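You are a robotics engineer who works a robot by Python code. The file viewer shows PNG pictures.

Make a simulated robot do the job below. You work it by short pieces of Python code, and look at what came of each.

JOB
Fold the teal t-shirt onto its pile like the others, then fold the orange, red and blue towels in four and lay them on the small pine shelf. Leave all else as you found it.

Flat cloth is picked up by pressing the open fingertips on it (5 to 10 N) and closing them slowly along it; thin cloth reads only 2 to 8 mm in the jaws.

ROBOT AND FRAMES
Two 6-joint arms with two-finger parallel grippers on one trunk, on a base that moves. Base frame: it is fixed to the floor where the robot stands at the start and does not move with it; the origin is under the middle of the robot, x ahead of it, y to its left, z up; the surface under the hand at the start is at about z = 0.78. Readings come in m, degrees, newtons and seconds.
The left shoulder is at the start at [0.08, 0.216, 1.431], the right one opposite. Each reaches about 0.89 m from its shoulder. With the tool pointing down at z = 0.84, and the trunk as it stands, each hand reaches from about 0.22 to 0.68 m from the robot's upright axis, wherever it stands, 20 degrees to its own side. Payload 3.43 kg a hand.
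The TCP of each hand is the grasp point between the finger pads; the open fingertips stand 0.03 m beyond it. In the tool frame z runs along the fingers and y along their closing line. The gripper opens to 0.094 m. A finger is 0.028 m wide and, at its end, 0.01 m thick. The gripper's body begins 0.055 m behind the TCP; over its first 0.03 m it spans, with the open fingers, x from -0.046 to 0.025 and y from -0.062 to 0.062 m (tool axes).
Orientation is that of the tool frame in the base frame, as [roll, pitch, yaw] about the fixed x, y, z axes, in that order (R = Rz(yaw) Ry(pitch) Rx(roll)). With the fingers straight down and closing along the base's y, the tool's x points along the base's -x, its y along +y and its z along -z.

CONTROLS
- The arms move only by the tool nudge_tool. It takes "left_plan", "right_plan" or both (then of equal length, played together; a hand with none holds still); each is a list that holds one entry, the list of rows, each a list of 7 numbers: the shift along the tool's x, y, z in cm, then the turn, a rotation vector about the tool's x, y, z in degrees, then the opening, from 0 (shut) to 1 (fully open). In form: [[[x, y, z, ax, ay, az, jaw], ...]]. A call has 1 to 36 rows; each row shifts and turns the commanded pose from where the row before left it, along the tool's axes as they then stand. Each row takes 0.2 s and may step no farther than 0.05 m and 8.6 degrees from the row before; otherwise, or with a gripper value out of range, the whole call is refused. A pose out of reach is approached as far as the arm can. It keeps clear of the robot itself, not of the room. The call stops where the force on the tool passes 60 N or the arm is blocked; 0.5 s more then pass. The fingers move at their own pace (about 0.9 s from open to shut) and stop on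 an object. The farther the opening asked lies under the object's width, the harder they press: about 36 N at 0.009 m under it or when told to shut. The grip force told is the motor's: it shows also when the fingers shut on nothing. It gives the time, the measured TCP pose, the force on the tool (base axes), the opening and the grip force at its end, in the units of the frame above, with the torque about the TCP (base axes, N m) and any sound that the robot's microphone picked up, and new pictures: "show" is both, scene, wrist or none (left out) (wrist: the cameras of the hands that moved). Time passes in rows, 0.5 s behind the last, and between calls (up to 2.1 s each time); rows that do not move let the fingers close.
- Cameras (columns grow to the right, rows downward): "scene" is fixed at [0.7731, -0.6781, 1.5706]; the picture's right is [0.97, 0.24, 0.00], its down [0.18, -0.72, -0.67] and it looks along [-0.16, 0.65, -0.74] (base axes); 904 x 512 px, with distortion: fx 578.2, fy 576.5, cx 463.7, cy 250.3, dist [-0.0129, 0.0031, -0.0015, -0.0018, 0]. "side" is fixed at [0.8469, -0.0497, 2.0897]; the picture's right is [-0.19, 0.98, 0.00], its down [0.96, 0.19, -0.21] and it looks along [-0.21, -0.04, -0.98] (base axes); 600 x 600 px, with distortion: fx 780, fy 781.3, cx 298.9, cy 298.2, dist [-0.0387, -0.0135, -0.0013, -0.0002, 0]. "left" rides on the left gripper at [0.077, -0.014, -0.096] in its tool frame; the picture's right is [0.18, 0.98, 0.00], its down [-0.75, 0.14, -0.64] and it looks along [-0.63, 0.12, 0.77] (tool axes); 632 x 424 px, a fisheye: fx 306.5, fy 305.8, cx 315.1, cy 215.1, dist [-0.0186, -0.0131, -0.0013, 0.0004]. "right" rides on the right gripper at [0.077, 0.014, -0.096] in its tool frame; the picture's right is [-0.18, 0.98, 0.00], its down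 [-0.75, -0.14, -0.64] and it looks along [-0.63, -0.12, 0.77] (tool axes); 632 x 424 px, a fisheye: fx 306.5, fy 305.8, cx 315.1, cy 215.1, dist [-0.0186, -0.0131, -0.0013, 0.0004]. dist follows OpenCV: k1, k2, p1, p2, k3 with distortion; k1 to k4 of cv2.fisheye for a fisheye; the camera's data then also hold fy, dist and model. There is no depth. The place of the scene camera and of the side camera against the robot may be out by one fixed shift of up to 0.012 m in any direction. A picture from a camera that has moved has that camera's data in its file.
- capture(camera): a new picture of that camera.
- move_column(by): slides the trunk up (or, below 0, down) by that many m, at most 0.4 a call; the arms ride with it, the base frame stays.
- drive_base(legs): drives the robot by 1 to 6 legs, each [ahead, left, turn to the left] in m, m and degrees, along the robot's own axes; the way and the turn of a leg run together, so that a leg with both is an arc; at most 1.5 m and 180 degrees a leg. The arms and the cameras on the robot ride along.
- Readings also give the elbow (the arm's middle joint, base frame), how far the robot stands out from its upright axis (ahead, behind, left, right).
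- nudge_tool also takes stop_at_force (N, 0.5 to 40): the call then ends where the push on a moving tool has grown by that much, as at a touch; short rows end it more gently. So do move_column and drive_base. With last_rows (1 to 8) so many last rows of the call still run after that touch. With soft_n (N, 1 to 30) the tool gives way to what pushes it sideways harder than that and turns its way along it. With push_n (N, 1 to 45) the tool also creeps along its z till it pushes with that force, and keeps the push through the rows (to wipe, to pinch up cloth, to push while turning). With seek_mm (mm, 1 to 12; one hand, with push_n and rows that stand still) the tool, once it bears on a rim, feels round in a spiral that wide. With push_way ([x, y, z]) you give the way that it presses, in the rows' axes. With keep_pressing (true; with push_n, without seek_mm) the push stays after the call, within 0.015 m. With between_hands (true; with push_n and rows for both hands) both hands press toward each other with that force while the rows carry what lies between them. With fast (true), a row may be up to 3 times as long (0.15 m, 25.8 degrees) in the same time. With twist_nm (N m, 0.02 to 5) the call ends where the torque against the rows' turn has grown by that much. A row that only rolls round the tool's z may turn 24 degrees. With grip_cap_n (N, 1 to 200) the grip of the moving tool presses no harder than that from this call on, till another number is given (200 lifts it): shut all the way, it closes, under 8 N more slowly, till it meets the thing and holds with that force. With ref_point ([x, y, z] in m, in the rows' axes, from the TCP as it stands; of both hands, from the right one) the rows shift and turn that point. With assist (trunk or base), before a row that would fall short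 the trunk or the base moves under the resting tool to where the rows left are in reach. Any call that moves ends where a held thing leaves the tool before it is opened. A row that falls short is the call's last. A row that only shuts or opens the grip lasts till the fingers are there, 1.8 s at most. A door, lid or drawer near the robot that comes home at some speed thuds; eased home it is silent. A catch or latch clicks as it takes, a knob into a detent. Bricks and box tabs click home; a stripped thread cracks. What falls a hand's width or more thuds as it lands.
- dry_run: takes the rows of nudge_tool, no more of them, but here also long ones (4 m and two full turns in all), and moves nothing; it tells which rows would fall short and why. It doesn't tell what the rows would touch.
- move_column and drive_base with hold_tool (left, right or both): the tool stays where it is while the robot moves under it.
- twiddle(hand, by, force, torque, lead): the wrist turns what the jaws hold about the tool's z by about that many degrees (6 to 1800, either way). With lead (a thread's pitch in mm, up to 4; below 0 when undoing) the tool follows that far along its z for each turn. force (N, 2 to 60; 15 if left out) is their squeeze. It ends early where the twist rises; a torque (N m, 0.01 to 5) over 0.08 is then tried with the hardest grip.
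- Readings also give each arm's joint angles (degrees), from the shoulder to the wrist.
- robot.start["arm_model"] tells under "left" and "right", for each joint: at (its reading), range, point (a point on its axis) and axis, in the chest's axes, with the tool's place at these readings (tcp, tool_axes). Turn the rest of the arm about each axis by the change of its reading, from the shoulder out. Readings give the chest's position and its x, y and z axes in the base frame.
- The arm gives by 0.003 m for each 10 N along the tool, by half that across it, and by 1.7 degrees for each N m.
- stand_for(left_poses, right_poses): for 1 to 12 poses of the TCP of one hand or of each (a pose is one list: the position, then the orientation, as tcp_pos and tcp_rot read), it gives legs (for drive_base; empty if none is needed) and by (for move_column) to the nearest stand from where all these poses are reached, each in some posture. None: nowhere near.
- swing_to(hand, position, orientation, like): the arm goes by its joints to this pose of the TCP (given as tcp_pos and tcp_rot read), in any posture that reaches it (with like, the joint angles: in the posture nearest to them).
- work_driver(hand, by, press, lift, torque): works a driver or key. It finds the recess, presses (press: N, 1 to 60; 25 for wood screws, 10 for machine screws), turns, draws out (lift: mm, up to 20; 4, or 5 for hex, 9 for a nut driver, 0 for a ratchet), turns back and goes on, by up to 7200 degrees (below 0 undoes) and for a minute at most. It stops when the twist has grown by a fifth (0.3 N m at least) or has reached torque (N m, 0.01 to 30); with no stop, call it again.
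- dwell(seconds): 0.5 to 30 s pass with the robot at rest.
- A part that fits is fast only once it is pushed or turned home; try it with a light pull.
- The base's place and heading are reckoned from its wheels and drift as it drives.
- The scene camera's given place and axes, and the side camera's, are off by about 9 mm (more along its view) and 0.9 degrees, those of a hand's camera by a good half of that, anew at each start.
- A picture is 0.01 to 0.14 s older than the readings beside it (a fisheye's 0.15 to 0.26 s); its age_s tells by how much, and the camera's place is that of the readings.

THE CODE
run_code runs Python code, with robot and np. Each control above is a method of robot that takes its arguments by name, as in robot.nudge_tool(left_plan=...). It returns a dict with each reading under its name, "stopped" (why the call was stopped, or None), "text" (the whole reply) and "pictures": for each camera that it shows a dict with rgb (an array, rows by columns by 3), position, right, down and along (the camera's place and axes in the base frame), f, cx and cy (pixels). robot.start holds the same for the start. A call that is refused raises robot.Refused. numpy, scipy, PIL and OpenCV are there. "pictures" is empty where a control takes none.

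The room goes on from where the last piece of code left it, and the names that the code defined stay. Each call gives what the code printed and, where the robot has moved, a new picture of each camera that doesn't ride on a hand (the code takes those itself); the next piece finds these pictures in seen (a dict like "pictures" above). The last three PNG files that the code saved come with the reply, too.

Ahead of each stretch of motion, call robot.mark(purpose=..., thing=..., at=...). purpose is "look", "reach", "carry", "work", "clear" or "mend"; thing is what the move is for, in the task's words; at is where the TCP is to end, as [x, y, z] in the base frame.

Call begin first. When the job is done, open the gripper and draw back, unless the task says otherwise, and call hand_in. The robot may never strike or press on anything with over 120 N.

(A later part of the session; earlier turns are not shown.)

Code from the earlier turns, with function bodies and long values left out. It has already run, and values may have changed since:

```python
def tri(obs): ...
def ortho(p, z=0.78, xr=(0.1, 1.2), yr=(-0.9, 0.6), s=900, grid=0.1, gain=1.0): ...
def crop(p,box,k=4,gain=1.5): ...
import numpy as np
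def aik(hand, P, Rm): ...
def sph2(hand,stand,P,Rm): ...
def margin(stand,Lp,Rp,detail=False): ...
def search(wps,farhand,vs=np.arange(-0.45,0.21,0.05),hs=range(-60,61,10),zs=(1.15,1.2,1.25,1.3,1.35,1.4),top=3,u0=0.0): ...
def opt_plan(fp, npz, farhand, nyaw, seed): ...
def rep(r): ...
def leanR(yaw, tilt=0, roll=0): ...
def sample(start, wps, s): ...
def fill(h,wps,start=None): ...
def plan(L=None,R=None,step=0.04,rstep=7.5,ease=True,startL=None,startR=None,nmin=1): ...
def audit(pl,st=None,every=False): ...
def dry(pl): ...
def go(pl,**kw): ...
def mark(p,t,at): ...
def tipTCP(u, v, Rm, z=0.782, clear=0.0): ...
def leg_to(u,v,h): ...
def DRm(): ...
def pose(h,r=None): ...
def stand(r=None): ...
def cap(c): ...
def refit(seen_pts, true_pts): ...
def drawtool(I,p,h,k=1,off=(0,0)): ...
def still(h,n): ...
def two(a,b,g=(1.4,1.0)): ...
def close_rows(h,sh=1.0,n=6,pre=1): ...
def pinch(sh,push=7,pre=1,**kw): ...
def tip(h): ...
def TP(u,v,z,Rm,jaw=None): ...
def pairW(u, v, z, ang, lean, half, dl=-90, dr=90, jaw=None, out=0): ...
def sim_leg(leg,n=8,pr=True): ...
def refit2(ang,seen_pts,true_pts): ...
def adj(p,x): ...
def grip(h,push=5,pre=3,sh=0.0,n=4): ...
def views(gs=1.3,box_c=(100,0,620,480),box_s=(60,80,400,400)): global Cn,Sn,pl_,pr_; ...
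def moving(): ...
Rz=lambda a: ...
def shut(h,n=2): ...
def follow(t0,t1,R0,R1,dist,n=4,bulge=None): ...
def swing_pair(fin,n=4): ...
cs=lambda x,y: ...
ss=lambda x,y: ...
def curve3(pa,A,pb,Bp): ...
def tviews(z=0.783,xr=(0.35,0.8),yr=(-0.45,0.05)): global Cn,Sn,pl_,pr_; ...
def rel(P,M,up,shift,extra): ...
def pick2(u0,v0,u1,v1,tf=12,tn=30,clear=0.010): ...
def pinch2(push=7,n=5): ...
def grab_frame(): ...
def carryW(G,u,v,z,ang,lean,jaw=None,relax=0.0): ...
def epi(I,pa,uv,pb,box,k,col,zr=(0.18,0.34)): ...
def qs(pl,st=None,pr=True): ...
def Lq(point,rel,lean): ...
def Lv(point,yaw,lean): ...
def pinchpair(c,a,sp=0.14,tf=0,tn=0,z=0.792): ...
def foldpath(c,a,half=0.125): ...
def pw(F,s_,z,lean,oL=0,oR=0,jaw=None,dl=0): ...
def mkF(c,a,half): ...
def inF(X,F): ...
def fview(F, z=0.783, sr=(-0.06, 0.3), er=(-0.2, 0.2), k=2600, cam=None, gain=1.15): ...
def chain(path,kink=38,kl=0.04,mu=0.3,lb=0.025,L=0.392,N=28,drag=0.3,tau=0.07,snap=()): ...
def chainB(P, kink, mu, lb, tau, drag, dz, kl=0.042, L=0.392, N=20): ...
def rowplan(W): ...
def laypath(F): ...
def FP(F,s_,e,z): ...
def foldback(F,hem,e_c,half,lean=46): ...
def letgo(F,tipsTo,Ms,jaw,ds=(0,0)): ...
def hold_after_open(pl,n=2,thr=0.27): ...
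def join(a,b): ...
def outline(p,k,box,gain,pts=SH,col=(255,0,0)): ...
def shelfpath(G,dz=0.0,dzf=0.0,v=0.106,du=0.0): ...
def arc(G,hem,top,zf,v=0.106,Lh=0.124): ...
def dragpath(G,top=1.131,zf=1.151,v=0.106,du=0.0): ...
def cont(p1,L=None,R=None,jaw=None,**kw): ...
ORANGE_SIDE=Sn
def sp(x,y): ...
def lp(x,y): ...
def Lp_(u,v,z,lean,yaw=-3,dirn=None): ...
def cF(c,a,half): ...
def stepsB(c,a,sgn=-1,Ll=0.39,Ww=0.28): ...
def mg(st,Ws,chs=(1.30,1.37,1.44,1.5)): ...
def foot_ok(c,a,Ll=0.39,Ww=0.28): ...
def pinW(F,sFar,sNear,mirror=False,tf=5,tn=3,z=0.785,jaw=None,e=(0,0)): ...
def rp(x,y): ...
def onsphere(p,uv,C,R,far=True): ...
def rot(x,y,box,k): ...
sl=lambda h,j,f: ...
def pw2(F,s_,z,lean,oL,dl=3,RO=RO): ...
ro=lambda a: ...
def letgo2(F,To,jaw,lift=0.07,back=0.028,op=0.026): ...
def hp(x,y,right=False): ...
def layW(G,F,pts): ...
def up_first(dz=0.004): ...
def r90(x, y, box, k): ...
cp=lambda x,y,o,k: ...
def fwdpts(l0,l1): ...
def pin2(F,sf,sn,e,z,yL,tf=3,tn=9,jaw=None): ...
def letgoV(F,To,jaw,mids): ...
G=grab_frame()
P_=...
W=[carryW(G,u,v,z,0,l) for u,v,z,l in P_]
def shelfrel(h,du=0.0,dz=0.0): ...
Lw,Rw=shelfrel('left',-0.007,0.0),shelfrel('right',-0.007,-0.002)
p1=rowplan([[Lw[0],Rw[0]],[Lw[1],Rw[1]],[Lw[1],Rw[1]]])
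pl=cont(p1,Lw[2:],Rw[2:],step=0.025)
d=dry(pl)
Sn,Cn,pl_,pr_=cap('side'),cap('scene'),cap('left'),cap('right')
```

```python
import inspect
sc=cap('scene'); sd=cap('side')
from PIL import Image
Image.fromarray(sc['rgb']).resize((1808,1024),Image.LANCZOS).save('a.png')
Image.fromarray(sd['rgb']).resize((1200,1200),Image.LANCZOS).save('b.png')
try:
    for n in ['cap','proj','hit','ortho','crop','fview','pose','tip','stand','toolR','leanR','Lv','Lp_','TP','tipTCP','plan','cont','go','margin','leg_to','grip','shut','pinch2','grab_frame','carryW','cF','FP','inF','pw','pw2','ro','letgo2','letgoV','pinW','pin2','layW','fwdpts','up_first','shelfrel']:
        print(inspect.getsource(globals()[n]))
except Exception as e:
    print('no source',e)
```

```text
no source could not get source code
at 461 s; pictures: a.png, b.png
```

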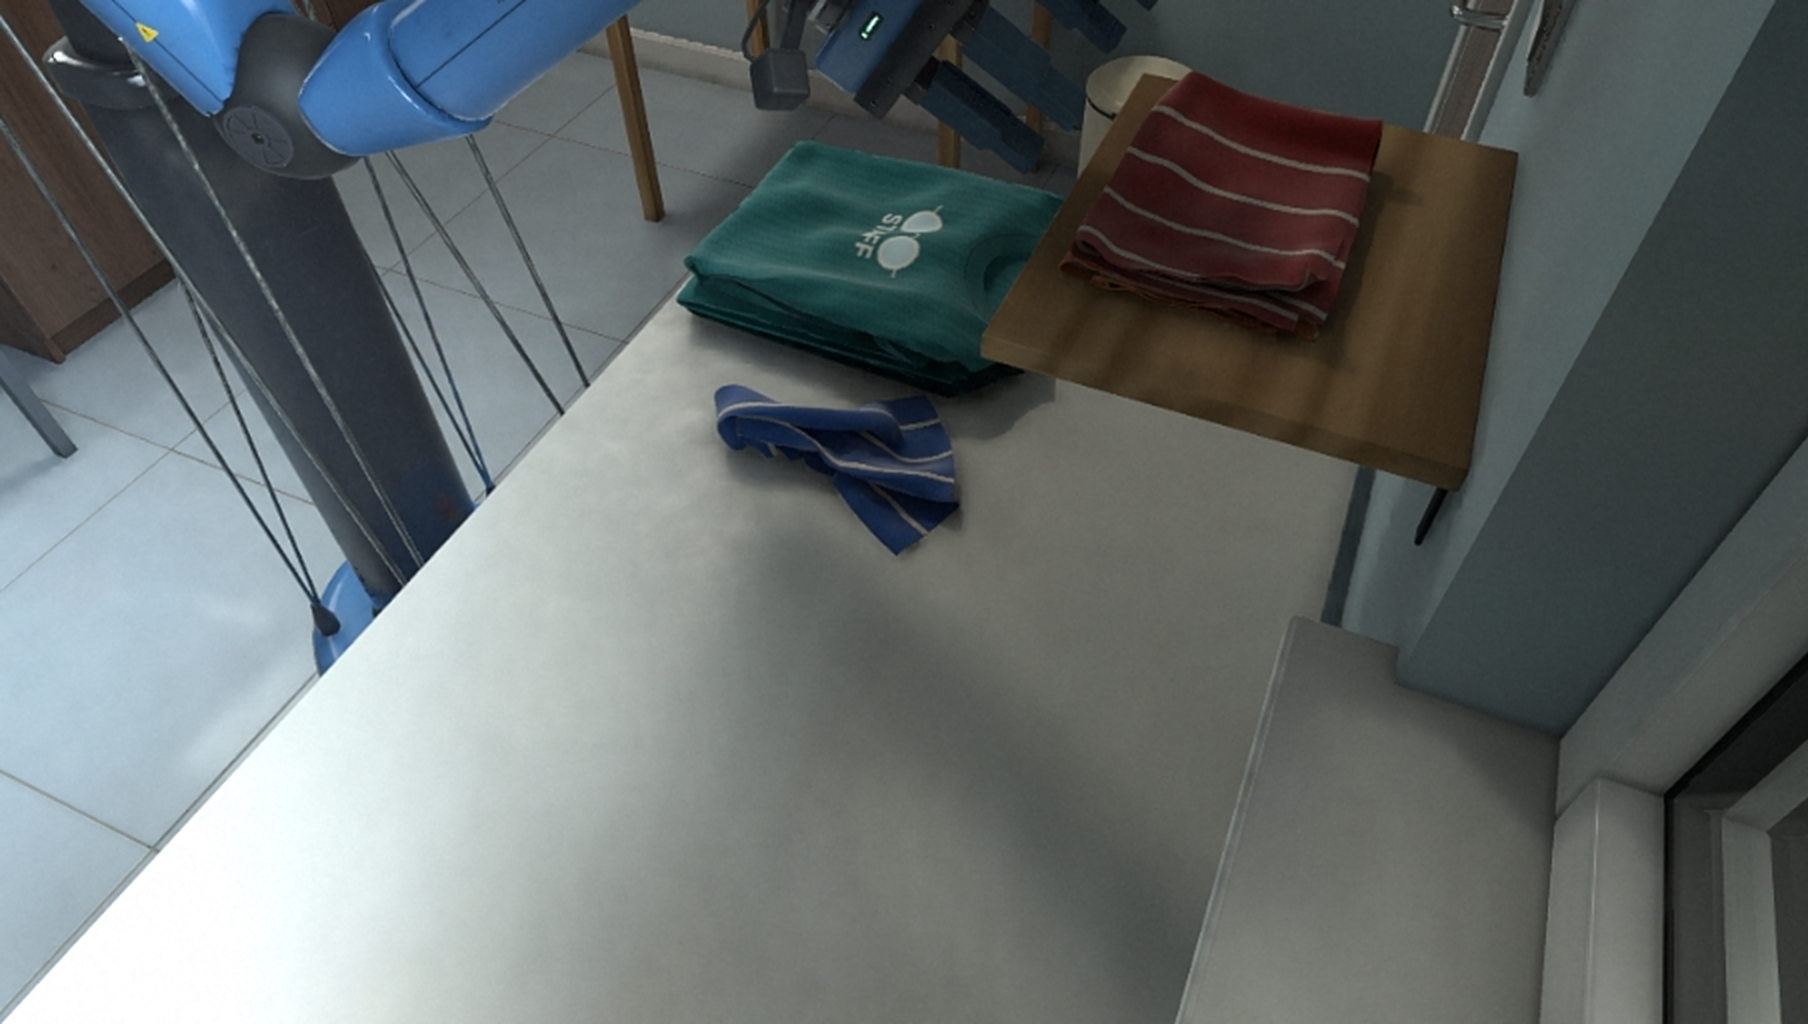

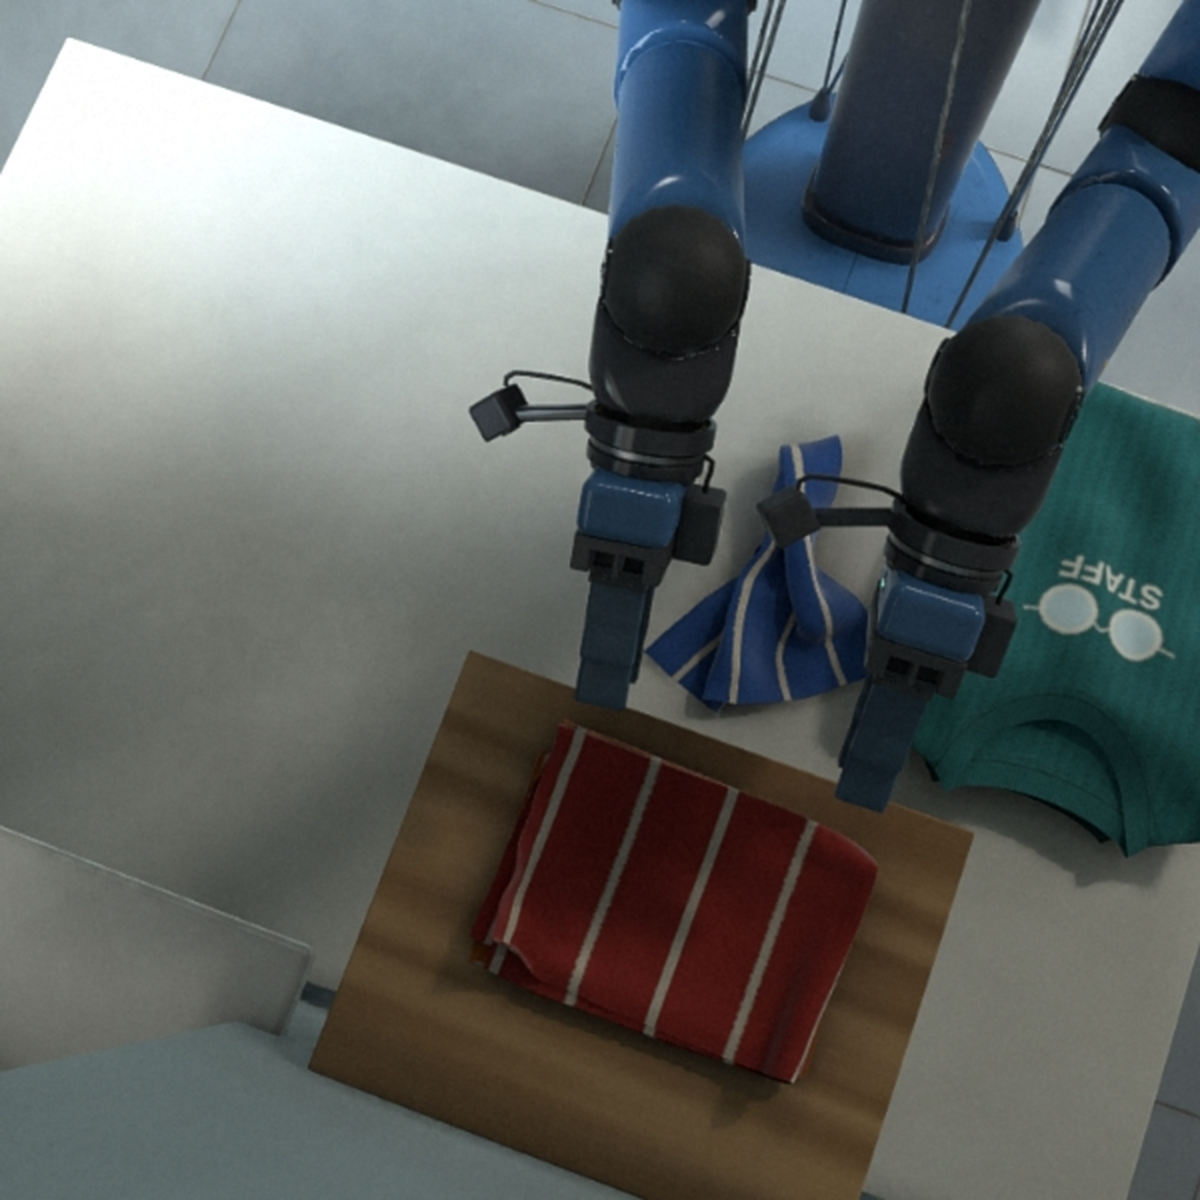

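```python
import sys, dis
print(sys.version)
def decomp(f):
    co=f.__code__ if hasattr(f,'__code__') else f
    out=[]; st=[]; kw=None
    def pop(): return st.pop() if st else '?'
    for i in dis.get_instructions(co):
        o=i.opname; a=i.argval
        try:
            if i.is_jump_target: out.append(f'L{i.offset}:')
            if o in('RESUME','PUSH_NULL','NOP','PRECALL','CACHE','COPY_FREE_VARS','MAKE_CELL','EXTENDED_ARG','GET_ITER','TO_BOOL','NOT_TAKEN'): pass
            elif o in('LOAD_FAST','LOAD_GLOBAL','LOAD_NAME','LOAD_DEREF','LOAD_CLOSURE','LOAD_FAST_CHECK','LOAD_FAST_AND_CLEAR','LOAD_FAST_BORROW'): st.append(str(a))
            elif o in('LOAD_FAST_LOAD_FAST','LOAD_FAST_BORROW_LOAD_FAST_BORROW'): st+= [a[0],a[1]]
            elif o in('LOAD_CONST','LOAD_SMALL_INT'): st.append('{'+decomp(a).replace('\n','; ')+'}' if hasattr(a,'co_code') else repr(a))
            elif o in('LOAD_ATTR','LOAD_METHOD'): st.append(pop()+'.'+a)
            elif o in('STORE_FAST','STORE_GLOBAL','STORE_DEREF','STORE_NAME'): out.append(f'{a}={pop()}')
            elif o=='STORE_FAST_STORE_FAST': out.append(f'{a[0]}={pop()}'); out.append(f'{a[1]}={pop()}')
            elif o=='STORE_FAST_LOAD_FAST': out.append(f'{a[0]}={pop()}'); st.append(a[1])
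            elif o=='BINARY_OP': b=pop(); c=pop(); st.append(f'({c}{i.argrepr}{b})')
            elif o in('COMPARE_OP',): b=pop(); c=pop(); st.append(f'({c}{i.argrepr}{b})')
            elif o=='IS_OP': b=pop(); c=pop(); st.append(f'({c} is{" not" if a else ""} {b})')
            elif o=='CONTAINS_OP': b=pop(); c=pop(); st.append(f'({c} {"not " if a else ""}in {b})')
            elif o=='BINARY_SUBSCR': b=pop(); c=pop(); st.append(f'{c}[{b}]')
            elif o=='BINARY_SLICE': e=pop(); b=pop(); c=pop(); st.append(f'{c}[{b}:{e}]')
            elif o=='STORE_SUBSCR': k=pop(); c=pop(); v=pop(); out.append(f'{c}[{k}]={v}')
            elif o=='UNARY_NEGATIVE': st.append('-'+pop())
            elif o=='UNARY_NOT': st.append('not '+pop())
            elif o in('BUILD_LIST','BUILD_TUPLE','BUILD_SLICE','BUILD_STRING'):
                L=[pop() for _ in range(a)][::-1]; st.append({'BUILD_LIST':'[%s]','BUILD_TUPLE':'(%s)','BUILD_SLICE':'slice(%s)','BUILD_STRING':'str(%s)'}[o]%','.join(L))
            elif o=='BUILD_MAP': L=[pop() for _ in range(2*a)][::-1]; st.append('{'+','.join(L)+'}')
            elif o=='BUILD_CONST_KEY_MAP': k=pop(); L=[pop() for _ in range(a)][::-1]; st.append('{'+k+':'+','.join(L)+'}')
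            elif o in('LIST_EXTEND','DICT_MERGE'): b=pop(); c=pop(); st.append(c+'+'+b)
            elif o=='LIST_APPEND': out.append('append '+pop())
            elif o=='KW_NAMES': kw=co.co_consts[i.arg]
            elif o in('CALL','CALL_KW'):
                if o=='CALL_KW': kw=eval(pop())
                L=[pop() for _ in range(a)][::-1]
                if kw:
                    for j,k in enumerate(kw): L[len(L)-len(kw)+j]=k+'='+L[len(L)-len(kw)+j]
                kw=None; st.append(pop()+'('+','.join(L)+')')
            elif o=='CALL_FUNCTION_EX': L=[pop() for _ in range(1+(a&1))][::-1]; st.append(pop()+'(*'+',**'.join(L)+')')
            elif o=='UNPACK_SEQUENCE': b=pop(); st+=[f'{b}[{j}]' for j in range(a)][::-1]
            elif o=='RETURN_VALUE': out.append('return '+pop())
            elif o=='RETURN_CONST': out.append('return '+repr(a))
            elif o=='POP_TOP': out.append(pop())
            elif o.startswith('POP_JUMP'): out.append(f'{o[9:].lower()} {pop()} ->L{a}')
            elif o=='FOR_ITER': st.append('next('+pop()+')')
            elif o.startswith('JUMP'): out.append(f'->L{a}')
            elif o=='MAKE_FUNCTION': pass
            elif o=='COPY': st.append(st[-a] if len(st)>=a else '?')
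            elif o=='SWAP':
                if len(st)>=a: st[-1],st[-a]=st[-a],st[-1]
            elif o in('END_FOR','RERAISE'): pass
            else: out.append(f'<{o} {i.argrepr}>')
        except Exception as e: out.append(f'<err {o}>')
    return '; '.join(out)
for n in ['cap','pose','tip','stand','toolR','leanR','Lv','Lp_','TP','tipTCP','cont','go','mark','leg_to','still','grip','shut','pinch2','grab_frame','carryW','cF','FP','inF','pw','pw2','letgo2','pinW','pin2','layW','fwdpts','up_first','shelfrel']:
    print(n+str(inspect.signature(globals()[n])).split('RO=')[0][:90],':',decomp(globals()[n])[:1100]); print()
```

```text
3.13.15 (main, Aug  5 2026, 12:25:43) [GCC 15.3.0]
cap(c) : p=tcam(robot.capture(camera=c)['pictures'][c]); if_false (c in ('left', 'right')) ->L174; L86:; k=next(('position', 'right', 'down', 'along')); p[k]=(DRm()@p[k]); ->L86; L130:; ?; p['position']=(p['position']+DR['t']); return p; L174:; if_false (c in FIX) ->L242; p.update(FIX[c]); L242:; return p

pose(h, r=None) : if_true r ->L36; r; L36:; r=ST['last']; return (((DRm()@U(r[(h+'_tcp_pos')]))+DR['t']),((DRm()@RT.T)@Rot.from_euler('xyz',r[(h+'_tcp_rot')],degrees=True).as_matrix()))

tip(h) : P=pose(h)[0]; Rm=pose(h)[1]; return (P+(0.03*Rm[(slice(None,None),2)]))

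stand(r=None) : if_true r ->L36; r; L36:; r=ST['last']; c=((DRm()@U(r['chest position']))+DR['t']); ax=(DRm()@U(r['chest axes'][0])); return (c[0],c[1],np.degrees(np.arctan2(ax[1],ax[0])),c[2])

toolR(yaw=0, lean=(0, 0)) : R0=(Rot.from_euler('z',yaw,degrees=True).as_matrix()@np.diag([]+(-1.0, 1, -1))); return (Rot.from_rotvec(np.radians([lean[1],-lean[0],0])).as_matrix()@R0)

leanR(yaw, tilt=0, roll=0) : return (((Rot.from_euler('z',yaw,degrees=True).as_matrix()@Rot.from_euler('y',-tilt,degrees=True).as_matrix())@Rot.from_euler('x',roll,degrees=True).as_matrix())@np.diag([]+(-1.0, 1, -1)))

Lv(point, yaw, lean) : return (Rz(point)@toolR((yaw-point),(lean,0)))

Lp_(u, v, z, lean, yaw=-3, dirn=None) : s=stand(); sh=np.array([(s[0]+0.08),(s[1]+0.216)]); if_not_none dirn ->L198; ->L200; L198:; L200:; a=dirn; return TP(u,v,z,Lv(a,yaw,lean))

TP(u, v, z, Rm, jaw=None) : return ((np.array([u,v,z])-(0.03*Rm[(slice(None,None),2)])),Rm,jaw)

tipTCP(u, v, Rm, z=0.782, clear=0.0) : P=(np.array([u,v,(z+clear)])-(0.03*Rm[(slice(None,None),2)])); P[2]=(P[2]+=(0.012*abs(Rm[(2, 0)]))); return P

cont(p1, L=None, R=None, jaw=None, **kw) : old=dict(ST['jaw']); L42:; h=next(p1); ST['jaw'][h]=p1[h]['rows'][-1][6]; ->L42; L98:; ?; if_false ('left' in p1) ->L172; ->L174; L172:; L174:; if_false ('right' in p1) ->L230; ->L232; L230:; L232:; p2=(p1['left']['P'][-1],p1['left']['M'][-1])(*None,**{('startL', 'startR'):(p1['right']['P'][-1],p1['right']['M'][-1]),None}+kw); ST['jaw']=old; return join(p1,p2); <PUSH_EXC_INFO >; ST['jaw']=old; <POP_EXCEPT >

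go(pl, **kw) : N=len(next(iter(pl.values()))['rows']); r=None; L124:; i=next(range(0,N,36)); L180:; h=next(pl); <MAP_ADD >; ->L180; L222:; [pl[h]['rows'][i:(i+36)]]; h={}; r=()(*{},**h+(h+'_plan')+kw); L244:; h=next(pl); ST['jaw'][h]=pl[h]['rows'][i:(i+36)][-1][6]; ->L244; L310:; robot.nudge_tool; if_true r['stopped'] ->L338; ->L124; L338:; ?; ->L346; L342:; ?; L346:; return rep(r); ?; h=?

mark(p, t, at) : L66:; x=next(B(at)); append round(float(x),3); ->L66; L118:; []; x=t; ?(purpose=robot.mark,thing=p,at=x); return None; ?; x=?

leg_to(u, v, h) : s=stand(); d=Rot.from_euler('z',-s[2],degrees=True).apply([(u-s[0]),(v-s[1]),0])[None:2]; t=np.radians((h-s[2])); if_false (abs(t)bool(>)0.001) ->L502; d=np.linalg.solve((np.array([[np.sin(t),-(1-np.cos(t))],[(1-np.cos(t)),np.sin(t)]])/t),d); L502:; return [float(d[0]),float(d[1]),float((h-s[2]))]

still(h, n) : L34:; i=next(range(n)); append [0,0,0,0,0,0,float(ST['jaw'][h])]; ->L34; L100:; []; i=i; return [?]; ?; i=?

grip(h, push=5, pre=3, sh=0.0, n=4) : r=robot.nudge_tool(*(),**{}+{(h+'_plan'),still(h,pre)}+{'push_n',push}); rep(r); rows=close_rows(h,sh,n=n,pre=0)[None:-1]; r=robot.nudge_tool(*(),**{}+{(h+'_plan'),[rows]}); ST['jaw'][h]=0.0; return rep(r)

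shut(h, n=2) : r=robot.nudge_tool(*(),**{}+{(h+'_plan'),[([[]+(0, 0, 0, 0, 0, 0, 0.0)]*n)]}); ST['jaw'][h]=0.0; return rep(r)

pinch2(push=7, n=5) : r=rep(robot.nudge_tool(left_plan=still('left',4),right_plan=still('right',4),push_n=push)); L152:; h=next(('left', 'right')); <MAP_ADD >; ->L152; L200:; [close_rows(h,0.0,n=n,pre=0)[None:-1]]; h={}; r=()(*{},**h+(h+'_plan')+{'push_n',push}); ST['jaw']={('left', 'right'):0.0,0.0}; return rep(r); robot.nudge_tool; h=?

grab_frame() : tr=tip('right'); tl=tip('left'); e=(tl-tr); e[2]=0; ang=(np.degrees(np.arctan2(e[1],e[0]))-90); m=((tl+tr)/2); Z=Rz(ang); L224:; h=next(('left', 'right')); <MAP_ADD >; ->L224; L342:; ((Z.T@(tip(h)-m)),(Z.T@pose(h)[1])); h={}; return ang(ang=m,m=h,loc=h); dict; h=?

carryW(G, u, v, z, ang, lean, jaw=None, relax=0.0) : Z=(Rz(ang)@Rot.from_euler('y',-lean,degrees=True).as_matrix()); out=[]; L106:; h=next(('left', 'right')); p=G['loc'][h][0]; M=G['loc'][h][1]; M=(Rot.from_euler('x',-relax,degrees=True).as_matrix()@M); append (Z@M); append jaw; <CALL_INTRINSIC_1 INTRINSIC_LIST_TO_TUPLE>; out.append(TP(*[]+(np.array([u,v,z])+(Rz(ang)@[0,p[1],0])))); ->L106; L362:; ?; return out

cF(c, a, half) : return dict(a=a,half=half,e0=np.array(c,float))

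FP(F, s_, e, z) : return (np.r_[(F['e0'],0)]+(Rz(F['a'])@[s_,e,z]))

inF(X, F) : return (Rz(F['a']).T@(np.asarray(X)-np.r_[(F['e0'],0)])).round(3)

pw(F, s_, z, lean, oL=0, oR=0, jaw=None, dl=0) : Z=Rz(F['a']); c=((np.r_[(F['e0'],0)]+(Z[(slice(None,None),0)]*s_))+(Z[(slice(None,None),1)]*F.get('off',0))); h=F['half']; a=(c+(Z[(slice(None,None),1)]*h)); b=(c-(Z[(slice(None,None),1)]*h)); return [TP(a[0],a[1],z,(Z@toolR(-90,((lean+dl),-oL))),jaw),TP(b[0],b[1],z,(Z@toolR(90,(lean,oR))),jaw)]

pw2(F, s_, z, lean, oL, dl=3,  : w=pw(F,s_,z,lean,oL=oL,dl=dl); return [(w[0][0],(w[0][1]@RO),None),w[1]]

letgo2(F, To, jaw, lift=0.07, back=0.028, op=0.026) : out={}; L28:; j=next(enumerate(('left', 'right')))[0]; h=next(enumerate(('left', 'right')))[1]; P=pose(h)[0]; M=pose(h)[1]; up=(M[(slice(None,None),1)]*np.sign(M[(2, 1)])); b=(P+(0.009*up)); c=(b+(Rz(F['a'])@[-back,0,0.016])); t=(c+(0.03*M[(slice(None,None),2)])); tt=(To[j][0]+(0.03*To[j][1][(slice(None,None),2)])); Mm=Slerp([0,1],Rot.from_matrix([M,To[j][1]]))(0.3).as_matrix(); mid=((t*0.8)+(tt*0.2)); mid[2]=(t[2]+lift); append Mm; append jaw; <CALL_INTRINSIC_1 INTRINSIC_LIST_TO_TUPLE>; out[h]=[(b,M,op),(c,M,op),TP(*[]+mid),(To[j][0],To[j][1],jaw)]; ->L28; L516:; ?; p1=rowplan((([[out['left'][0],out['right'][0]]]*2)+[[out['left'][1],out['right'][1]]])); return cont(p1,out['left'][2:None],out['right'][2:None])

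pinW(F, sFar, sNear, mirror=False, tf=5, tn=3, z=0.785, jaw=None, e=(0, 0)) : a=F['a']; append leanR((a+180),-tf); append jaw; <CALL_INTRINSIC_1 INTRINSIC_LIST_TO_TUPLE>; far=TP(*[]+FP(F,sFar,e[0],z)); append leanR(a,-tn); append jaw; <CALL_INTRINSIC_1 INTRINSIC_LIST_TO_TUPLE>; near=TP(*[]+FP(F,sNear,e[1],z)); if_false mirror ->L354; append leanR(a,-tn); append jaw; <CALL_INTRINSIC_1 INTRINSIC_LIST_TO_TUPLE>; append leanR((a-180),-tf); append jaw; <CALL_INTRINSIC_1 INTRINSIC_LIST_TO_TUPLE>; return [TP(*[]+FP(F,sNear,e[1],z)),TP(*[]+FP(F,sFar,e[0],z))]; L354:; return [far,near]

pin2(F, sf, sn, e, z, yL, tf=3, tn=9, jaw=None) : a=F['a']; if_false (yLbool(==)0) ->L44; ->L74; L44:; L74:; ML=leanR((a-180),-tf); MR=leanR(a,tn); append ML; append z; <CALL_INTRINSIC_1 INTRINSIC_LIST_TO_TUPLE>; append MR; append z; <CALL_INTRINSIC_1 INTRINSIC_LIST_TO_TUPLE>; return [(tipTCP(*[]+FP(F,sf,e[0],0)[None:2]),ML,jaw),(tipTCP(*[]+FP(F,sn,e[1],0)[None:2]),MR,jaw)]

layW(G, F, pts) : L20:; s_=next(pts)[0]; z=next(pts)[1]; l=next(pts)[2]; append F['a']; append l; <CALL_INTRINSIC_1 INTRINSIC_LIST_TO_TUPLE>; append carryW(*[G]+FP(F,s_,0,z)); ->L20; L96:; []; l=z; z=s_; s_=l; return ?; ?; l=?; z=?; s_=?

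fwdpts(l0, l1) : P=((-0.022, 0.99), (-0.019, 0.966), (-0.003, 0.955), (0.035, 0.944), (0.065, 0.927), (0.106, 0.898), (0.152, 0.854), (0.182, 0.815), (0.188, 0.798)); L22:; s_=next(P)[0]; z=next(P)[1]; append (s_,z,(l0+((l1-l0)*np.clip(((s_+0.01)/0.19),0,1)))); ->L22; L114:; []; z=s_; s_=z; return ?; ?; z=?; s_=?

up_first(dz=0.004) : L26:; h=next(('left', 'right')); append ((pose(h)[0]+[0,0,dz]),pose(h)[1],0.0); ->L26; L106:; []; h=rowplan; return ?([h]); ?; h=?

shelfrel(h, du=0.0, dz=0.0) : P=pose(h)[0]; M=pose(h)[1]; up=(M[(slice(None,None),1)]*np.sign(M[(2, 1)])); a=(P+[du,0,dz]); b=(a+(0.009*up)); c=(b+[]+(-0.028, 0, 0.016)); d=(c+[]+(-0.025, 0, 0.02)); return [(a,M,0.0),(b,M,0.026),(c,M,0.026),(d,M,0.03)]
at 461 s; pictures: none, as the robot has not moved
```

```python
for n in ['ortho','crop','fview','plan','margin','audit','qs','rowplan','two','cp','hp']:
    print(n,':',decomp(globals()[n])[:1300]); print()
cl=cap('left'); cr=cap('right')
def up(p,box,k,gain=1.5):
    I=Image.fromarray(np.clip(p['rgb'].astype(float)*gain,0,255).astype(np.uint8)).crop(box)
    return I.resize((I.width*k,I.height*k),Image.BICUBIC)
up(sc,(340,175,500,290),10,1.6).save('a.png')
up(sd,(305,205,465,370),8,1.6).save('b.png')
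I=Image.new('RGB',(1264,1696)); I.paste(up(cl,(0,0,632,424),2,1.3),(0,0)); I.paste(up(cr,(0,0,632,424),2,1.3),(0,848)); I.save('c.png')
```

```text
ortho : H=int(((xr[1]-xr[0])*s)); W=int(((yr[1]-yr[0])*s)); xs=(xr[1]-((np.arange(H)+0.5)/s)); ys=(yr[1]-((np.arange(W)+0.5)/s)); X=np.meshgrid(xs,ys,indexing='ij')[0]; Y=np.meshgrid(xs,ys,indexing='ij')[1]; uv=proj(p,np.stack([X,Y,np.full_like(X,z)],-1)).astype(np.float32); im=cv2.remap(p['rgb'],uv[(Ellipsis, 0)],uv[(Ellipsis, 1)],cv2.INTER_CUBIC); im=np.clip((im.astype(float)*gain),0,255).astype(np.uint8); I=Image.fromarray(im); D=ImageDraw.Draw(I,'RGBA'); if_false grid ->L1264; L890:; x=next(np.arange((np.ceil(((xr[0]/grid)-1e-06))*grid),xr[1],grid)); r=((xr[1]-x)*s); D.line([(0,r),(W,r)],fill=(255, 255, 0, 70)); D.text((2,(r+1)),('%.2f'%x),fill=(255, 255, 0, 255)); ->L890; L1016:; ?; L1134:; y=next(np.arange((np.ceil(((yr[0]/grid)-1e-06))*grid),yr[1],grid)); c=((yr[1]-y)*s); D.line([(c,0),(c,H)],fill=(255, 255, 0, 70)); D.text(((c+2),2),('%.2f'%y),fill=(255, 255, 0, 255)); ->L1134; L1260:; ?; L1264:; return I

crop : a=p['rgb'][(slice(box[1],box[3]),slice(box[0],box[2]))]; a=np.clip((a.astype(float)*gain),0,255).astype(np.uint8); return Image.fromarray(a).resize(((a.shape[1]*k),(a.shape[0]*k)),Image.BICUBIC)

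fview : if_true cam ->L40; cam; L40:; p=cap('side'); S_=np.arange(sr[1],sr[0],(-1/k)); E_=np.arange(er[1],er[0],(-1/k)); Z=Rz(F['a']); X=(((np.r_[(F['e0'],0)]+(S_[(slice(None,None),None,None)]*Z[(slice(None,None),0)]))+(E_[(None,slice(None,None),None)]*Z[(slice(None,None),1)]))+[0,0,z]); uv=proj(p,X.reshape(-1,3)).reshape(len(S_),len(E_),2).astype(np.float32); <IMPORT_NAME cv2>; cv2=None; I=Image.fromarray(np.clip((cv2.remap(p['rgb'],uv[(Ellipsis, 0)],uv[(Ellipsis, 1)],cv2.INTER_CUBIC)*gain),0,255).astype(np.uint8)); D=ImageDraw.Draw(I,'RGBA'); L906:; s_=next(np.arange((np.ceil((sr[0]/0.02))*0.02),sr[1],0.02)); y=((sr[1]-s_)*k); D.line([0,y,I.width,y],fill=(0, 0, 255, 60)); D.text((2,y),('%.2f'%s_),fill=(0, 0, 200)); ->L906; L1042:; 0; L1154:; e=next(np.arange((np.ceil((er[0]/0.02))*0.02),er[1],0.02)); x=((er[1]-e)*k); D.line([x,0,x,I.height],fill=(0, 0, 255, 60)); D.text(((x+2),2),('%.2f'%e),fill=(0, 0, 200)); ->L1154; L1296:; ?; return I

plan : L32:; h=next((('left',L,startL),('right',R,startR)))[0]; w=next((('left',L,startL),('right',R,startR)))[1]; s0=next((('left',L,startL),('right',R,startR)))[2]; if_not_none w ->L52; ->L32; L52:; <MAP_ADD >; ->L32; L82:; fill(h,w,s0); H=h; w={}; h=w; s0=h; n=len(next(iter(H.values()))[1]); s=np.linspace(0,n,((60*n)+1)); cost=np.full((len(s)-1),0.0001); L344:; h=next(H.items())[0]; st=next(H.items())[1][0]; w=next(H.items())[1][1]; P=sample(st,w,s)[0]; Rs=sample(st,w,s)[1]; J=sample(st,w,s)[2]; cost=np.maximum(cost,np.maximum((np.linalg.norm(np.diff(P,axis=0),axis=1)/step),(np.degrees((Rs[None:-1].inv()*Rs[1:None]).magnitude())/rstep))); cost=np.maximum(cost,(np.abs(np.diff(J))/0.25)); ->L344; L822:; s0; cum=np.r_[(0,np.cumsum(cost))]; tot=cum[-1]; if_false ease ->L988; ->L990; L988:; L990:; N=nmin(int,np.ceil(tot((1.4+0)))); wt=np.ones(N);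 if_false ease ->L1118; if_false (Nbool(>=)4) ->L1118; wt[0]=0.55; wt[-1]=0.35; wt[-2]=0.75; L1118:; ss=np.interp(((np.r_[(0,np.cumsum(wt))]/wt.sum())*tot),cum,s); out={}; L1316:; h=next(H.items())[0]; st=next(H.items())[1][0]; w=next(H.items())[1][1]; P=sample(st,w,ss)[0]; Rs=sample(st,w,ss)[1]; J=sample(st,w,ss)[2]; M=Rs.as_matrix(); rows=[]; L1424:; i=next(range(N)); L1770:; x=next(np.r_[(((M[i].T@(P[(i+1)]-P[i]))*100),np.degrees(Rot.from_matri

margin : m={}; SS=[]; L26:; h=next((('left',Lp),('right',Rp)))[0]; x=next((('left',Lp),('right',Rp)))[1]; if_not_none x ->L48; ->L26; L48:; k=sph2(h,stand,np.asarray(x[0],float),x[1])[0]; c=sph2(h,stand,np.asarray(x[0],float),x[1])[1]; r=sph2(h,stand,np.asarray(x[0],float),x[1])[2]; SS.append((c,r)); m[(h+'reach')]=(0.682-k['D']); m[(h+'j6')]=((108.3-k['j6'])*0.004); m[(h+'el')]=((134-k['el'])*0.004); m[(h+'az')]=((105-abs(k['az']))*0.004); L354:; n=next(BOX.items())[0]; lo=next(BOX.items())[1][0]; hi=next(BOX.items())[1][1]; m[(h+n)]=(np.linalg.norm(np.maximum(0,np.maximum((np.array(lo)-c),(c-np.array(hi)))),axis=1)-r).min(); ->L354; L646:; ?; m[(h+'col')]=((np.hypot((c[(slice(3,None),0)]-stand[0]),(c[(slice(3,None),1)]-stand[1]))-r[3:None])-0.126).min(); ->L26; L808:; ?; if_false (len(SS)bool(==)2) ->L1042; m['two']=((np.linalg.norm((SS[0][0][(slice(None,None),None)]-SS[1][0][None]),axis=-1)-SS[0][1][(slice(None,None),None)])-SS[1][1][None]).min(); L1042:; if_false detail ->L1196; L1110:; k=next(m.items())[0]; v=next(m.items())[1]; append (round(float(v),3),k); ->L1110; L1170:; []; v=sorted; k=v; return ?(k)[None:3]; L1196:; return min(m.values()); ?; v=?; k=?

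audit : if_true st ->L38; st; L38:; st=stand(); N=len(next(iter(pl.values()))['P']); worst={}; L158:; i=next(range(N)); L178:; h=next(('left', 'right')); if_false (h in pl) ->L234; ->L254; L234:; L254:; append pose(h); ->L178; L260:; (pl[h]['P'][i],pl[h]['M'][i]); a=[]; h=h; <CALL_INTRINSIC_1 INTRINSIC_LIST_TO_TUPLE>; d=margin(*[st]+a,**{'detail',True}); if_false every ->L334; print(i,d); L334:; L338:; v=next(d)[0]; k=next(d)[1]; if_true (vbool(<)worst.get(k,(9,))[0]) ->L400; ->L338; L400:; worst[k]=(v,i); ->L338; L414:; ?; ->L158; L422:; ?; L502:; k=next(worst.items())[0]; v=next(worst.items())[1]; append (v,k); ->L502; L522:; []; v=sorted; k=v; ?(print,'rows',(N-1),'tightest'(k)[None:5]); return None; ?; h=?; ?; v=?; k=?

qs : if_true st ->L38; st; L38:; st=stand(); out={}; L48:; h=next(pl); q=np.array(ST['last'][(h+'_joint angles')])[JI]; Q=[]; L184:; P=next(zip(pl[h]['P'],pl[h]['M']))[0]; M=next(zip(pl[h]['P'],pl[h]['M']))[1]; p=to_chest(st,P,M)[0]; R=to_chest(st,P,M)[1]; q=ik(h,p,R,q)[0]; e=ik(h,p,R,q)[1]; Q.append(np.r_[(q,e)]); ->L184; L324:; ?; out[h]=np.array(Q); if_true pr ->L392; ->L48; L392:; print(h); print(out[h].round(0).astype(int)); ->L48; L512:; ?; return out

rowplan : out={}; L28:; j=next(enumerate(('left', 'right')))[0]; h=next(enumerate(('left', 'right')))[1]; P=pose(h)[0]; M=pose(h)[1]; Ps=[P]; Ms=[M]; rows=[]; L84:; w=next(W); P2=w[j][None:2][0]; M2=w[j][None:2][1]; if_not_none w[j][2] ->L148; ->L166; L148:; L166:; jaw=(w[j][2]/0.094); L410:; x=next(np.r_[(((M.T@(P2-P))*100),np.degrees(Rot.from_matrix((M.T@M2)).as_rotvec()),jaw)]); append float(x); ->L410; L442:; []; x=rows.append; ST['jaw'][h](x); M=M2; P=P2; Ps.append(P); Ms.append(M); ->L84; L536:; ?; out[h]=dict(rows=rows,P=np.array(Ps),M=np.array(Ms)); ->L28; L648:; ?; return out; ?; x=?

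two : return Image.fromarray(np.hstack([np.clip((a['rgb']*g[0]),0,255).astype(np.uint8),np.clip((b['rgb']*g[1]),0,255).astype(np.uint8)])).resize((1896, 636),Image.LANCZOS)

cp : return (((o[0]+((x+0.5)/k))-0.5),((o[1]+((y+0.5)/k))-0.5))

hp : if_false right ->L26; ->L28; L26:; L28:; return ((((x+0.5)/1.5)-0.5),(((y+0.5)/1.5)-0.5))
at 461 s; pictures: a.png, b.png, c.png
```

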